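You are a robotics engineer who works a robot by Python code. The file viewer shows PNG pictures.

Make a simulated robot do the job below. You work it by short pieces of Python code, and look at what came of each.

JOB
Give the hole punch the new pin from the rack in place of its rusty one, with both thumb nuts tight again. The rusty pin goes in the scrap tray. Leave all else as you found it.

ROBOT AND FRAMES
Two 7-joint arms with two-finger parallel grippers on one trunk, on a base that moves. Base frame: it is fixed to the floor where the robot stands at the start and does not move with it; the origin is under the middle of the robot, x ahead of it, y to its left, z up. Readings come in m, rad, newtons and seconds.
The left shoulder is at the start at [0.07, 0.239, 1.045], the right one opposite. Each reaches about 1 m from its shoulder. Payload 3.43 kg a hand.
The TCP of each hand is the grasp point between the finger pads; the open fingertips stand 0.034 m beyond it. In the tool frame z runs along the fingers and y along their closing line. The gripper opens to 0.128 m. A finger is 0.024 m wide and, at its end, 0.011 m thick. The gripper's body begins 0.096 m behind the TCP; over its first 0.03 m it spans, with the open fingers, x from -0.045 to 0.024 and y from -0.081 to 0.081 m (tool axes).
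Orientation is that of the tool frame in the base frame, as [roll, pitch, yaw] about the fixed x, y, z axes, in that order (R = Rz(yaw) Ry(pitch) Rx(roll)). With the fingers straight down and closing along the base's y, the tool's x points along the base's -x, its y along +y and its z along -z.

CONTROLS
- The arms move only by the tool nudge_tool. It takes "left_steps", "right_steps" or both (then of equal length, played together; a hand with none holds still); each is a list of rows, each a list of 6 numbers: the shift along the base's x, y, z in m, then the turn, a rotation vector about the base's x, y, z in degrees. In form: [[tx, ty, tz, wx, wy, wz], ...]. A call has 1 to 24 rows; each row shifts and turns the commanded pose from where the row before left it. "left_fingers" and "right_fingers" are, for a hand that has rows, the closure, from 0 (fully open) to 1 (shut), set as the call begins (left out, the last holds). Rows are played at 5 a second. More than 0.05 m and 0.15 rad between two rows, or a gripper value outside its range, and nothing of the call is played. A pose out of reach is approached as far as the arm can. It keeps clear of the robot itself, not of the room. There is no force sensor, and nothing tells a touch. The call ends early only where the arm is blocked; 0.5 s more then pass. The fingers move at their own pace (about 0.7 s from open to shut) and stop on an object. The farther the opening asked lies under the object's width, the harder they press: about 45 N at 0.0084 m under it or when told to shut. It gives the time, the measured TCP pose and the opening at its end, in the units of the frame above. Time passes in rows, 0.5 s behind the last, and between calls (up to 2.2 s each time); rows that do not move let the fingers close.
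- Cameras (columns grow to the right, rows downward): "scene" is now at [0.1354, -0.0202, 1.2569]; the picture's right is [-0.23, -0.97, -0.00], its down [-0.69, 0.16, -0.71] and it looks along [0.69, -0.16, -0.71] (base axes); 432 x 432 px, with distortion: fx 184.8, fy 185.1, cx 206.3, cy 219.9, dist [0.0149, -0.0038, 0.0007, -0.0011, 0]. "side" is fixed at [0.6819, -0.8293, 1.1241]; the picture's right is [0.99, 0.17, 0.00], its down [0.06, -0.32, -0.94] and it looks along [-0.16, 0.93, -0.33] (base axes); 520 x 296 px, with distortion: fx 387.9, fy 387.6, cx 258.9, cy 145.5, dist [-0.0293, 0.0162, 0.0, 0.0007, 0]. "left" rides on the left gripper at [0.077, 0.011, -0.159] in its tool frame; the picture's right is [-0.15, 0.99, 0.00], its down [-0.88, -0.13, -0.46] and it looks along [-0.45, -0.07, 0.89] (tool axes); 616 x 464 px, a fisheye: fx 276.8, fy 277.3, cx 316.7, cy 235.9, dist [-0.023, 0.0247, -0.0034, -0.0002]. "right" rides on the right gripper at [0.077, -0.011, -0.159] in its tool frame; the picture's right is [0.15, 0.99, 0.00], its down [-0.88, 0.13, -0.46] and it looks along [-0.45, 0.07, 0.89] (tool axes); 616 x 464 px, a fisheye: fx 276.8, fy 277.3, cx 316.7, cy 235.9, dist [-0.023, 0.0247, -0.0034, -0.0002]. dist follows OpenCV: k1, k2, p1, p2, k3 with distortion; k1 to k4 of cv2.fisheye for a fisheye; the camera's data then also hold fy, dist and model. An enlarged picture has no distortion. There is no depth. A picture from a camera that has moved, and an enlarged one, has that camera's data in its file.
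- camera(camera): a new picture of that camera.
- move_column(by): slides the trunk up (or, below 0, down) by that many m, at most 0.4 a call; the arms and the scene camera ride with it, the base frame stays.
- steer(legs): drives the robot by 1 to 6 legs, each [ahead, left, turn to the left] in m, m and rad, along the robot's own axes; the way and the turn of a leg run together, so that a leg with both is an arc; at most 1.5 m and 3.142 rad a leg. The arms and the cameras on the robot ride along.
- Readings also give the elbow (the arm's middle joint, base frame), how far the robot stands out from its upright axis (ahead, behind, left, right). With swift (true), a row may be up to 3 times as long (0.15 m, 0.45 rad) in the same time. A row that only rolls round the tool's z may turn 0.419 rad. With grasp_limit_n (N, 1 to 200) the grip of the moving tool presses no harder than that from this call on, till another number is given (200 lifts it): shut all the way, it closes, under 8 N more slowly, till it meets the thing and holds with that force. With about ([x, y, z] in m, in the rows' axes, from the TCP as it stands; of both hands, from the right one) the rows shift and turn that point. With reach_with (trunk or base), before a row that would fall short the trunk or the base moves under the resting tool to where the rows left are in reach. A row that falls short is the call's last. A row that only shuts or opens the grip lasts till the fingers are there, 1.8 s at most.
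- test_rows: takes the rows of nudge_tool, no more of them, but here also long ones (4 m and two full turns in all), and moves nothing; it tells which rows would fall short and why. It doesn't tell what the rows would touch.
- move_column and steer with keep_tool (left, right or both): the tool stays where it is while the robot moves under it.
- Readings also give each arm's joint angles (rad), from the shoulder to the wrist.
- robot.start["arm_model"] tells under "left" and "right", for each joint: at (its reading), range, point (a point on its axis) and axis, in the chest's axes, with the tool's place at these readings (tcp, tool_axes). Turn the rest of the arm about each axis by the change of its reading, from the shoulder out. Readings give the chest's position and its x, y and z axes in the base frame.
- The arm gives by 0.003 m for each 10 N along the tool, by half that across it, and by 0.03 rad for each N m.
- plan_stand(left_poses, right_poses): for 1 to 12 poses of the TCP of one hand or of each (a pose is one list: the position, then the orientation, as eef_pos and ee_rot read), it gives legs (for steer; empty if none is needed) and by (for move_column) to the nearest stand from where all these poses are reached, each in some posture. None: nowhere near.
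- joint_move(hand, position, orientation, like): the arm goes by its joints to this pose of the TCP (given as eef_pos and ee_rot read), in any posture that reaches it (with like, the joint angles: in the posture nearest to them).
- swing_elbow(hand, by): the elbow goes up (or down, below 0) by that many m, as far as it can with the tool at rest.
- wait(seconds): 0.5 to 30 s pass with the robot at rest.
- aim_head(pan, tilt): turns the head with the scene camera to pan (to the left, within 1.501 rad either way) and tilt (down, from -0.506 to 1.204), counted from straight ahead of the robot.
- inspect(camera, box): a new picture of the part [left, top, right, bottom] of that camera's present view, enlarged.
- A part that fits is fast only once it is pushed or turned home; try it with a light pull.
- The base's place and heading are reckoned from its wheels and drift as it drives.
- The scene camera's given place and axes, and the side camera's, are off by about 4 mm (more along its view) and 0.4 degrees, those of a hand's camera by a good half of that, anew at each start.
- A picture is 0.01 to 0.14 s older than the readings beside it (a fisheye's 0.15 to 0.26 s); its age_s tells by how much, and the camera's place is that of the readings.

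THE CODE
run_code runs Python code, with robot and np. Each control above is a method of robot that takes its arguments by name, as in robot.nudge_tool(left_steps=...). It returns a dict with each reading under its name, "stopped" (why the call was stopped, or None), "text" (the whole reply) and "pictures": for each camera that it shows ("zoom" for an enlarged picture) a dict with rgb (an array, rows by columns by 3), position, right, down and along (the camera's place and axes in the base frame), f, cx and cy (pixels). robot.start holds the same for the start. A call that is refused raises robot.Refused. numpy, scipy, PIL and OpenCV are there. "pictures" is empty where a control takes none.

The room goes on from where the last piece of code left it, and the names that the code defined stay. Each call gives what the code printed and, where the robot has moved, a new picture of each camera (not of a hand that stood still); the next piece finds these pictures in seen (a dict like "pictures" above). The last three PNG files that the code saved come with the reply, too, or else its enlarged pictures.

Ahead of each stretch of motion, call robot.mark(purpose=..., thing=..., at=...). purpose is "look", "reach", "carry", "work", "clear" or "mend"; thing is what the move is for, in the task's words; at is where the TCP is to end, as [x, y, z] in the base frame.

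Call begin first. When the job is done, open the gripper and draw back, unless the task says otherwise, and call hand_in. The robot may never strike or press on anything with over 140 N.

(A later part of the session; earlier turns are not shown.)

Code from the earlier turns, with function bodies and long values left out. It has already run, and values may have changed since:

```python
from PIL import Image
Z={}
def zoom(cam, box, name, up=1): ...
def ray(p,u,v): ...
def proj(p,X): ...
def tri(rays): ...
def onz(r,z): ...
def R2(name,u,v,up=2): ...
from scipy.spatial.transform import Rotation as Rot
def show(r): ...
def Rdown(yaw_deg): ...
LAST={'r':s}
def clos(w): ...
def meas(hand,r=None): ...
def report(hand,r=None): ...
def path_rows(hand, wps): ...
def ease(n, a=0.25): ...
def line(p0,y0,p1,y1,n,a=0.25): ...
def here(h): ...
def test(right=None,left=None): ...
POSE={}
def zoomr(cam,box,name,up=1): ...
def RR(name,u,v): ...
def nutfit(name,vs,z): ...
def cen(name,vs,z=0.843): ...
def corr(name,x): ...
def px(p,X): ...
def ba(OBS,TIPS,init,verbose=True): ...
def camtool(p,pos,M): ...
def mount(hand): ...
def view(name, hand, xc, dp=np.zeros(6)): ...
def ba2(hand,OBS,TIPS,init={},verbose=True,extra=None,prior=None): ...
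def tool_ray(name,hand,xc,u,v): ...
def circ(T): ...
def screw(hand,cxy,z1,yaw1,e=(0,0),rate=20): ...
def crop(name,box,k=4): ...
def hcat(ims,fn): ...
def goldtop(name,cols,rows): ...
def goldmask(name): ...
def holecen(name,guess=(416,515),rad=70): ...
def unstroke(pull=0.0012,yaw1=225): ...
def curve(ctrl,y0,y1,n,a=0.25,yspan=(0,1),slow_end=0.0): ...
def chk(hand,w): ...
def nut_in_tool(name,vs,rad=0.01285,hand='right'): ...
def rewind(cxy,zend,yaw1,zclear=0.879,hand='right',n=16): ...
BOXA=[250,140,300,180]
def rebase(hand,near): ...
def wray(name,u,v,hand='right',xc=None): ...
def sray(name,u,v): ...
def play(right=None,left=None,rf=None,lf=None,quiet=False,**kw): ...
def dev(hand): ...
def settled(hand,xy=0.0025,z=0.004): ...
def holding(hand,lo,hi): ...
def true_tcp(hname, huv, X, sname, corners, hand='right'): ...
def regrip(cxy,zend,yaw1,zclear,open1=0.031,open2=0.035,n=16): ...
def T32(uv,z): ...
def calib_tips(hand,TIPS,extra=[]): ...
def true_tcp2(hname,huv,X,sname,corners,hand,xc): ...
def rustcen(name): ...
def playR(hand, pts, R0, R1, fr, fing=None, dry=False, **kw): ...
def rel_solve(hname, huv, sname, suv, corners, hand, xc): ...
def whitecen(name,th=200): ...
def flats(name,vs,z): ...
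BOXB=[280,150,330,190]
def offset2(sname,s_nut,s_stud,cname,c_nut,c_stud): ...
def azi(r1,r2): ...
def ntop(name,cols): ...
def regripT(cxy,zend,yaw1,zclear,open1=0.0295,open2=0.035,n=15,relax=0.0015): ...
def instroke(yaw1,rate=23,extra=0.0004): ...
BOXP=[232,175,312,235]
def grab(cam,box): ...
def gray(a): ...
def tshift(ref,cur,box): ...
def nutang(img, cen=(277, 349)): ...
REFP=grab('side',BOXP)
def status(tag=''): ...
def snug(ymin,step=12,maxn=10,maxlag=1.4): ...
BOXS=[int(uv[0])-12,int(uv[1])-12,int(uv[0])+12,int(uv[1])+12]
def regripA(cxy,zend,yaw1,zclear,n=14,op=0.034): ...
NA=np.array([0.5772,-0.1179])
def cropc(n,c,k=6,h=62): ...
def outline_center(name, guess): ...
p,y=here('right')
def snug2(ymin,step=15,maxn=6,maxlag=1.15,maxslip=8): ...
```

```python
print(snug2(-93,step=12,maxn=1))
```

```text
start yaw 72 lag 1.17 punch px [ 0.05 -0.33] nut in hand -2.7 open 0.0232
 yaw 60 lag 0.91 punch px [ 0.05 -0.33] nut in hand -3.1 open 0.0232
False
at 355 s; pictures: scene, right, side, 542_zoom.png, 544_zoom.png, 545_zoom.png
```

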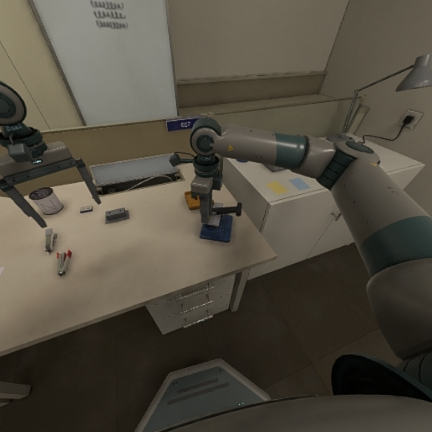

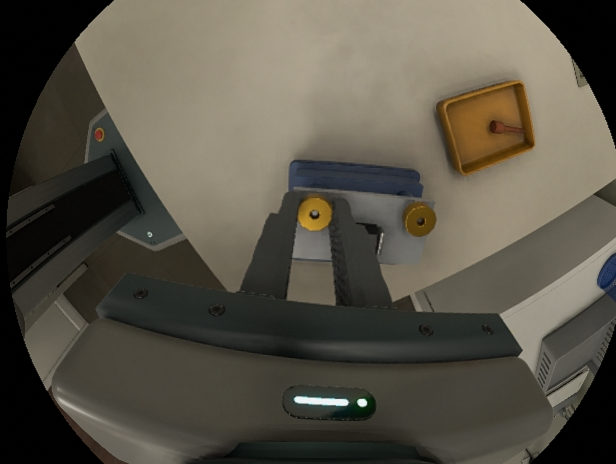

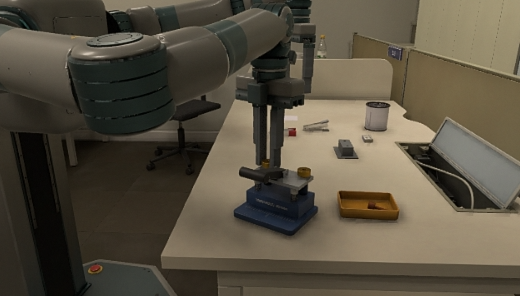

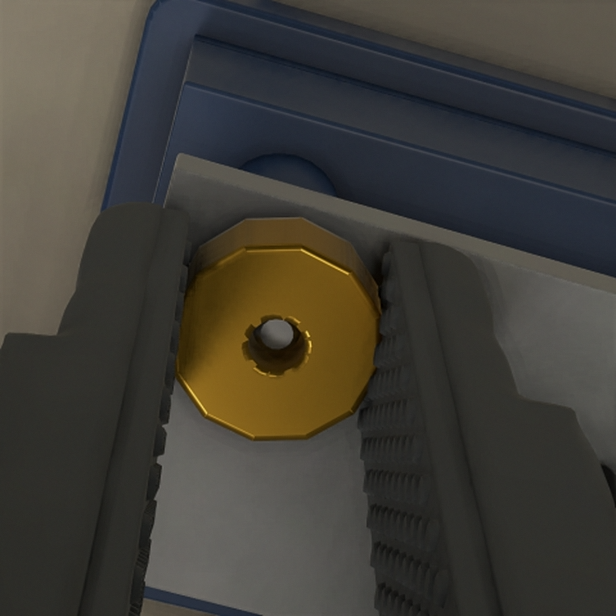

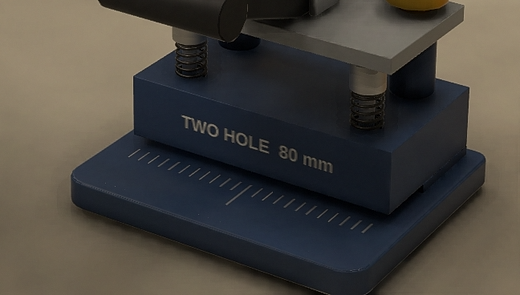

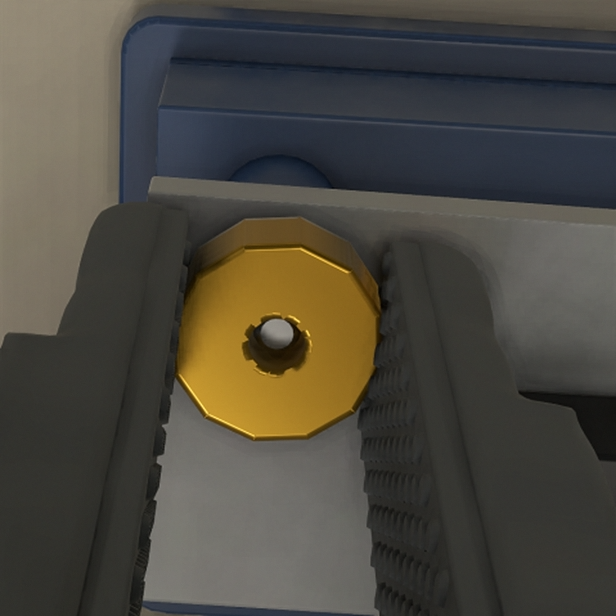

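```python
r=robot.camera(camera='right'); print([k for k in r.keys()]); 
p=r['pictures']['right']; print({k:v for k,v in p.items() if k!='rgb'})
print(r['text'])
print(LAST['r']['right_ee_rot'], LAST['r']['right_joint angles'])
print(list(Z.keys()))
print(BOXP,BOXA,BOXB,BOXS)
```

```text
['stopped', 'text', 'taken', 'pictures']
{'position': array([ 0.604 , -0.0465,  1.0248]), 'right': array([ 0.9348, -0.355 , -0.0016]), 'down': array([-0.315 , -0.8314,  0.4578]), 'along': array([-0.1638, -0.4275, -0.8891]), 'f': 276.8, 'cx': 316.7, 'cy': 235.9, 'fy': 277.3, 'dist': array([-0.023 ,  0.0247, -0.0034, -0.0002]), 'model': 'fisheye', 'age_s': 0.164}
taken
[-3.14, 0.001, 1.063] [1.51, 0.538, -1.382, 1.85, -1.58, 1.737, 0.246]
['s1', 's2', 's3', 's4', 's5', 's6', 's7', 's8', 's9', 'r1', 'r2', 's10', 'r3', 'r4', 's11', 's12', 's13', 'r5', 's14', 's15', 's16', 'r6', 'l1', 's17', 'r7', 's18', 'r8', 's19', 'r9', 's20', 'r10', 's21', 'r11', 's22', 'r12', 'sB0', 'r13', 's23', 's24', 'r14', 's25', 'r15', 's26', 'r16', 'r17', 's27', 'r18', 's28', 'r19', 'sA0', 'r20', 'sA1', 'r21', 'sA2', 'sA3', 's29', 'r22', 's30', 'r23', 'r24', 's31', 'r25', 'sA4', 'r26', 'sA5', 'r27', 'sA6', 'r28', 'r29', 's32', 'r30', 'r31', 'r32', 's33', 'r33', 's34', 's35', 'r34', 'l2', 's36', 'l3', 'l4', 's37', 'l5', 'l6', 's39', 's40', 'l7', 'l8', 'l9', 's41', 'l10', 's42', 'l11', 'l12', 's43', 'l13', 's44', 'l14', 's45', 'l15', 's46', 's47', 'l16', 'r35', 's48', 's49', 'r36', 's50', 'r37', 's51', 'r38', 'r39', 's52', 'r40', 'r41', 's53', 's54', 'r42', 'r43', 's55', 's56', 's57', 's58', 'r44', 's59', 'r45', 'rT0', 'sT0', 'rT1', 'sT1', 'sT2', 'rT2', 's60', 'sT3', 'rT3', 'sT4', 'rT4', 'sT5', 'rT5', 'sT6', 'rT6', 'r46', 's61', 'r47', 's62', 's63', 's64', 's65', 's66', 's67', 'r48', 's68', 'r49', 'sU0', 'sU1', 'r51',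 'sU2', 'r52', 'sU3', 'r53', 'sU4', 'r54', 'r55', 's_now', 'r_now', 'r_now2', 'r_now3', 'r_now4']
[232, 175, 312, 235] [250, 140, 300, 180] [280, 150, 330, 190] [193, 202, 217, 226]
at 355 s; pictures: none, as the robot has not moved
```

```python
zoomr('right',[200,100,440,340],'r_now5')
def camyaw(p): 
    return np.degrees(np.arctan2(p['right'][1],p['right'][0]))
for n_ in ['r_now','r_now2','r_now3','r_now4','r_now5']:
    P_=POSE[n_]; lagr=np.degrees((Rot.from_matrix(P_[1])*Rdown(P_[3]).inv()).as_rotvec()[2])
    print(n_,P_[3],'reading lag',round(lagr,2),'cam yaw - cmd',round((camyaw(Z[n_])-P_[3]+180)%360-180,2))
print()
for n_ in POSE:
    if n_.startswith('r'):
        P_=POSE[n_]
        try:
            lagr=np.degrees((Rot.from_matrix(P_[1])*Rdown(P_[3]).inv()).as_rotvec()[2])
            print(n_,np.round(P_[2],4),round(P_[3],1),'lag',round(lagr,2))
        except Exception as e: print(n_,e)
```

```text
r_now5 f 601.4 c 297.9 354.1 pos [ 0.604  -0.0465  1.0248] (616, 616, 3)
r_now -84.0 reading lag 0.81 cam yaw - cmd -80.85
r_now2 -93.0 reading lag 0.75 cam yaw - cmd -80.85
r_now3 87.0 reading lag -0.14 cam yaw - cmd -81.67
r_now4 72.0 reading lag 1.17 cam yaw - cmd -80.48
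r_now5 60.0 reading lag 0.91 cam yaw - cmd -80.79

r1 [ 0.66  -0.155  0.912] 62.0 lag -0.18
r2 [ 0.66  -0.155  0.912] 62.0 lag -0.18
r3 [ 0.658 -0.153  0.892] -98.0 lag 0.14
r4 [ 0.658 -0.153  0.892] -98.0 lag 0.14
r5 [ 0.6582 -0.1531  0.8655] -98.0 lag 0.02
r6 [ 0.6588 -0.1534  0.8667] 202.0 lag -0.31
r7 [ 0.6581 -0.1531  0.8665] -108.0 lag 0.11
r8 [ 0.6582 -0.1531  0.8691] 225.0 lag -0.16
r9 [ 0.6581 -0.1531  0.8659] -108.0 lag -0.0
r10 [ 0.6582 -0.1531  0.868 ] 225.0 lag -0.39
r11 [ 0.6581 -0.1531  0.8669] -108.0 lag -0.0
r12 [ 0.6582 -0.1531  0.8698] 225.0 lag -0.39
r13 [ 0.6581 -0.1531  0.8714] 225.0 lag -0.05
r14 [ 0.585  -0.015   0.7901] 60.0 lag -0.36
r15 [ 0.585  -0.015   0.7855] 60.0 lag -0.36
r16 [ 0.585 -0.015  0.787] 60.0 lag -0.36
r17 [ 0.5877 -0.1147  0.884 ] -100.0 lag -0.21
r18 [ 0.5881 -0.1148  0.8655] -100.0 lag -0.21
r19 [ 0.5881 -0.1148  0.8655] -75.0 lag -0.63
r20 [ 0.5881 -0.1148  0.8664] 238.0 lag -0.33
r21 [ 0.5881 -0.1148  0.8663] 238.0 lag 0.02
r22 [ 0.584  -0.1119  0.8915] 216.1 lag 0.0
r23 [ 0.584  -0.1119  0.8915] 216.1 lag 0.0
r24 [ 0.5757 -0.1188  0.885 ] -86.0 lag -0.17
r25 [ 0.5765 -0.1186  0.8672] -86.0 lag -0.12
r26 [ 0.5765 -0.1186  0.8681] 230.0 lag -0.0
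r27 [ 0.5765 -0.1186  0.8712] 230.0 lag -0.12
r28 [ 0.5765 -0.1186  0.8731] 230.0 lag 0.11
r29 [ 0.515 -0.03   0.786] 110.0 lag 0.07
r30 [ 0.515 -0.03   0.786] 110.0 lag 0.07
r31 [ 0.515  -0.03    0.7845] 110.0 lag 0.06
r32 [ 0.601  -0.1606  0.893 ] 66.1 lag 0.17
r33 [ 0.601  -0.1606  0.849 ] 66.4 lag -0.17
r34 [ 0.601  -0.1606  0.876 ] 66.4 lag -0.17
r35 [ 0.601  -0.1606  0.872 ] 66.4 lag -0.17
r36 [ 0.6015 -0.1604  0.8485] 66.4 lag -0.17
r37 [ 0.6021 -0.1607  0.847 ] 66.4 lag -0.17
r38 [ 0.6021 -0.1607  0.892 ] 66.4 lag -0.22
r39 [ 0.5992 -0.0103  0.803 ] 134.0 lag -0.27
r40 [ 0.5981 -0.0094  0.7835] 134.0 lag -0.27
r41 [ 0.5981 -0.0094  0.7835] 134.0 lag 0.3
r42 [ 0.6495 -0.1508  0.88  ] 212.0 lag 0.18
r43 [ 0.6495 -0.1508  0.88  ] 212.0 lag 0.18
r44 [ 0.6506 -0.1499  0.8655] 212.0 lag 0.29
r45 [ 0.6508 -0.15    0.8641] -95.0 lag 0.29
rT0 [ 0.6504 -0.1502  0.8671] 214.0 lag 0.18
rT1 [ 0.6504 -0.1502  0.8663] 214.0 lag -0.05
rT2 [ 0.6507 -0.15    0.8632] -97.0 lag 0.23
rT3 [ 0.6507 -0.15    0.8636] 74.0 lag -0.26
rT4 [ 0.6507 -0.15    0.8636] -46.0 lag 0.28
rT5 [ 0.6507 -0.15    0.8636] -94.0 lag 0.78
rT6 [ 0.6507 -0.15    0.864 ] -8.0 lag 1.12
r46 [ 0.5152 -0.0314  0.803 ] 131.0 lag -0.08
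r47 [ 0.5142 -0.0293  0.784 ] 131.0 lag -0.19
r48 [ 0.5767 -0.118   0.8668] 220.0 lag -0.26
r49 [ 0.5773 -0.1182  0.8655] -86.0 lag 0.17
r51 [ 0.5772 -0.1177  0.8658] 170.0 lag -0.0
r52 [ 0.5772 -0.1177  0.8647] -86.0 lag -0.29
r53 [ 0.5772 -0.1179  0.8641] -86.0 lag -0.0
r54 [ 0.5772 -0.1179  0.8653] -70.0 lag 0.5
r55 [ 0.5772 -0.1179  0.8653] -84.0 lag 0.81
r_now [ 0.5772 -0.1179  0.8653] -84.0 lag 0.81
r_now2 [ 0.5772 -0.1179  0.8653] -93.0 lag 0.75
r_now3 [ 0.5772 -0.1179  0.8655] 87.0 lag -0.14
r_now4 [ 0.5772 -0.1179  0.8655] 72.0 lag 1.17
r_now5 [ 0.5772 -0.1179  0.8654] 60.0 lag 0.91
at 355 s; pictures: r_now5.png
```

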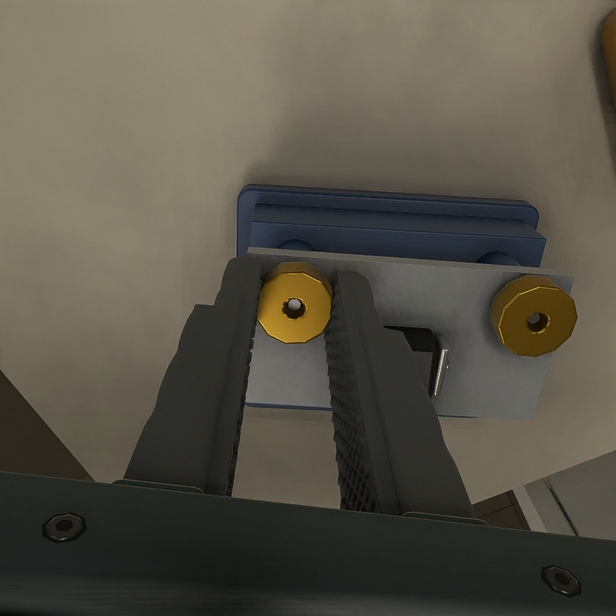

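```python
print(snug2(-93,step=14,maxn=6,maxlag=1.7,maxslip=7))
zoomr('right',[200,100,440,340],'r_now6')
```

```text
start yaw 60 lag 0.91 punch px [ 0.05 -0.33] nut in hand -3.1 open 0.0232
 yaw 46 lag 1.1 punch px [ 0.05 -0.34] nut in hand -3.4 open 0.0233
 yaw 32 lag 0.43 punch px [ 0.05 -0.33] nut in hand 14.1 open 0.0244
stop: slip -12.8 lag 0.4289640313080546
True
r_now6 f 601.4 c 297.9 354.1 pos [ 0.6348 -0.0681  1.0267] (616, 616, 3)
at 357 s; pictures: scene, right, side, r_now6.png
```

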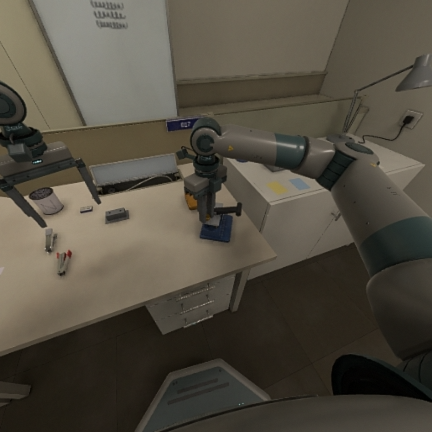

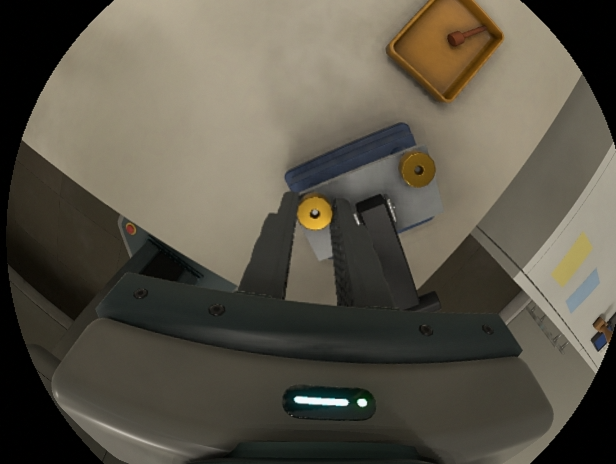

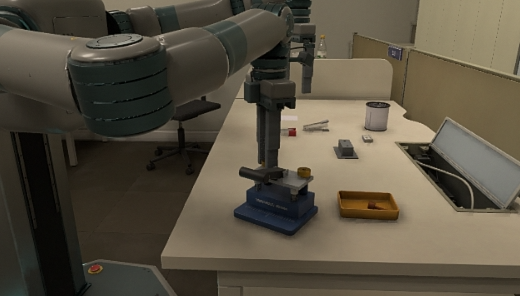

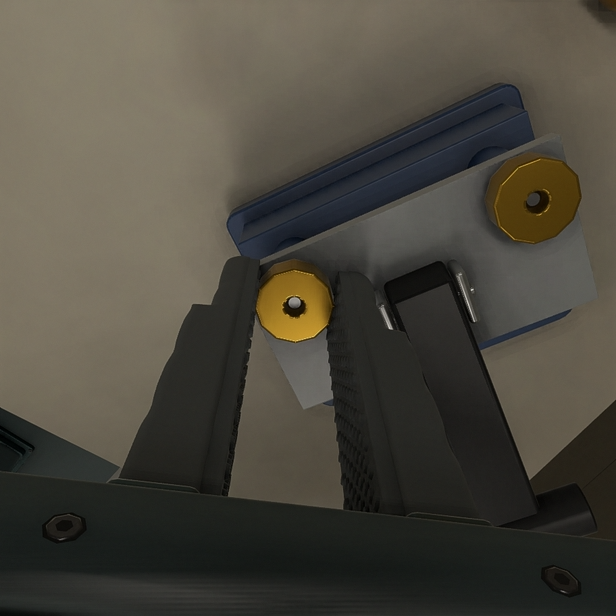

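```python
import os,glob
print(os.getcwd())
fs=sorted(glob.glob('*.png'),key=os.path.getmtime)
print(len(fs)); 
i0=fs.index('rT5.png') if 'rT5.png' in fs else 0
print(fs[i0-5:i0+40])
for n_ in ['rT3','rT4','rT5','rT6']: print(n_,POSE[n_][3],Z[n_]['f'],Z[n_]['cx'],Z[n_]['cy'])
```

```text
/workdir/runs/start0
177
['sT3.png', 'rT3.png', 'sT4.png', 'rT4.png', 'sT5.png', 'rT5.png', 'sT6.png', 'rT6.png', 'r46.png', 's61.png', 'r47.png', 's62.png', 's63.png', 's64.png', 's65.png', 's66.png', 's67.png', 'r48.png', 's68.png', 'r49.png', 'sU0.png', 'sU1.png', 'r51.png', 'sU2.png', 'r52.png', 'sU3.png', 'r53.png', 'sU4.png', 'r54.png', 'r55.png', 'c1.png', 's_now.png', 'r_now.png', 'r_now2.png', 'r_now3.png', 'r_now4.png', 'r_now5.png', 'r_now6.png']
rT3 74.0 1641.4 287.0 469.2
rT4 -46.0 1641.4 287.0 469.2
rT5 -94.0 1641.4 287.0 469.2
rT6 -8.0 1641.4 287.0 469.2
at 357 s; pictures: none, as the robot has not moved
```

```python
END=np.array([0.46,-0.24,0.97])
robot.mark(purpose='clear', thing='near thumb nut', at=END.tolist())
p,y=here('right')
away=-np.array([0.53,-0.85,0])*0.0005
up=[(p.copy(),y+0.4),(p+away,y+0.4),(p+away+[0,0,0.006],y+0.4),(p+away+[0,0,0.020],y+0.4),(p+away+[0,0,0.040],y+0.4),(p+away+[0,0,0.056],y+0.4)]
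play(right=up,rf=clos(0.0295))
settled('right',xy=0.004,z=0.008)
p1,y1=here('right')
w=curve([p1,p1+[-0.02,-0.01,0.035],END+[0.04,0.05,0.0],END],y1,y1,7)
play(right=w,rf=0.0)
print('punch px',tshift(REFP,grab('side',BOXP),(130,100,300,175)))
zoomr('side',[232,150,332,235],'s_fin')
zoomr('side',[320,160,410,230],'s_fin_tray')
```

```text
t=359.0 right p=[ 0.5763 -0.1177  0.9222] cmd=[ 0.5769 -0.1175  0.9213] yaw=32.4 dp(mm)=[-0.6 -0.2  0.9] dr(deg)=[-0.06  0.03 -0.03] open=0.0295 q=[1.644, 0.532, -1.407, 1.824, -1.461, 1.749, 0.744] stopped=None
t=360.8 right p=[ 0.4596 -0.2408  0.9721] cmd=[ 0.46 -0.24  0.97] yaw=32.4 dp(mm)=[-0.4 -0.8  2.1] dr(deg)=[-0.03 -0.02 -0.03] open=0.1277 q=[1.794, 0.892, -1.368, 2.197, -1.236, 1.787, 0.792] stopped=None
punch px [0.63 0.04]
s_fin f 1344.1 c 179.7 -15.7 pos [ 0.6819 -0.8293  1.1241] (295, 520, 3)
s_fin_tray f 1626.6 c -186.6 -61.1 pos [ 0.6819 -0.8293  1.1241] (295, 520, 3)
at 361 s; pictures: scene, right, side, s_fin.png, s_fin_tray.png
```

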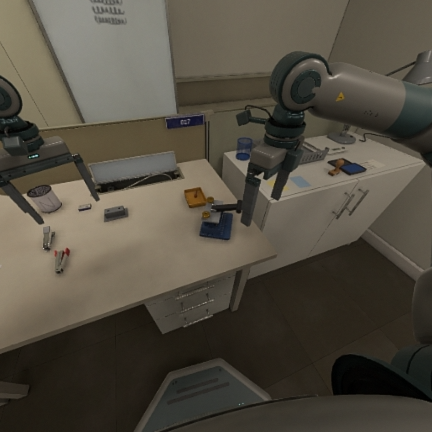

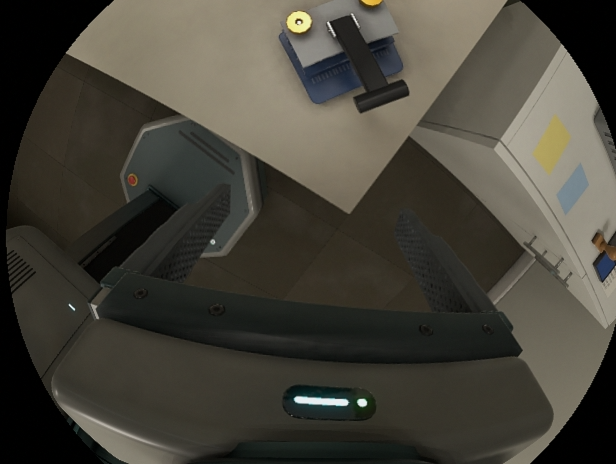

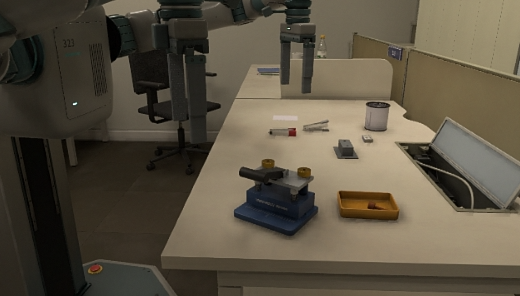

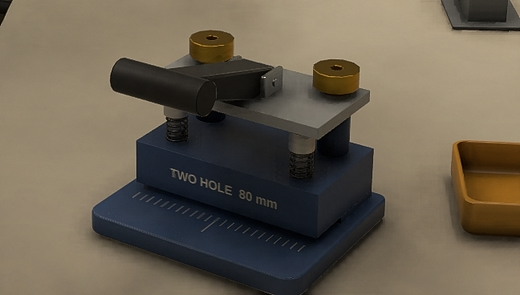

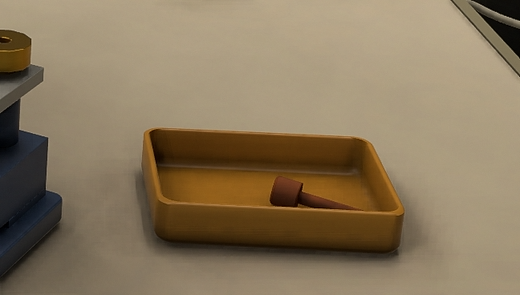

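```python
a=robot.start['pictures']['side']['rgb']; b=robot.camera(camera='side')['pictures']['side']['rgb']
cr=lambda im: Image.fromarray(im[85:250,200:480]).resize((1120,660),Image.BICUBIC)
o=Image.new('RGB',(1120,1320)); o.paste(cr(a),(0,0)); o.paste(cr(b),(0,660)); o.save('cmp_final.png')
```

```text
at 361 s; pictures: cmp_final.png
```

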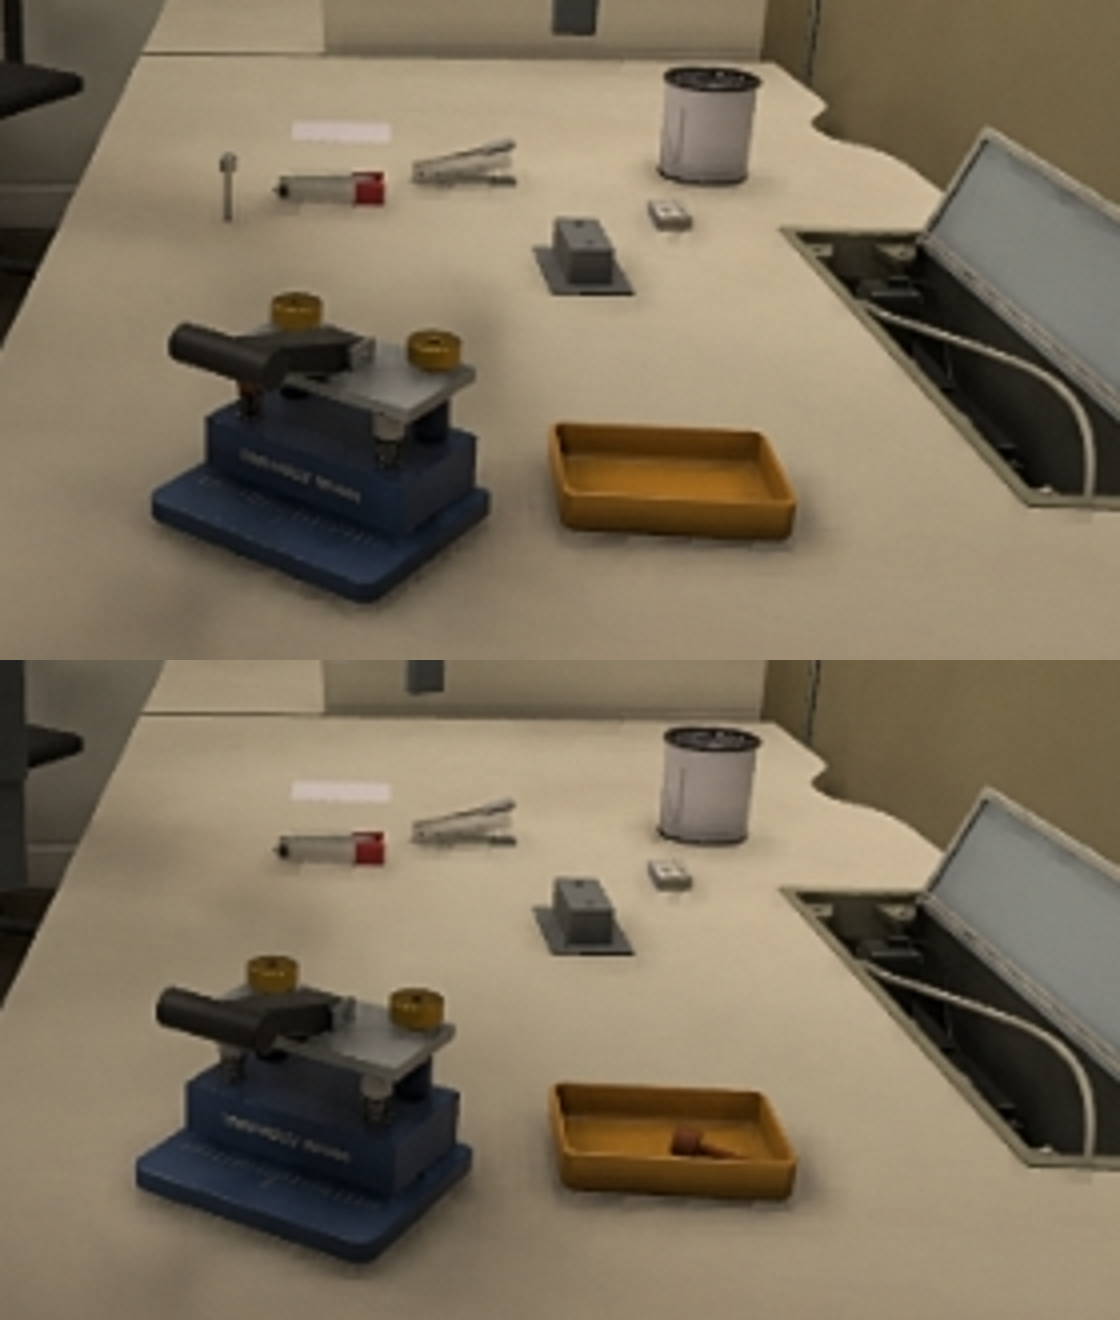

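Request:
hand_in()

```text
Handed in.
```

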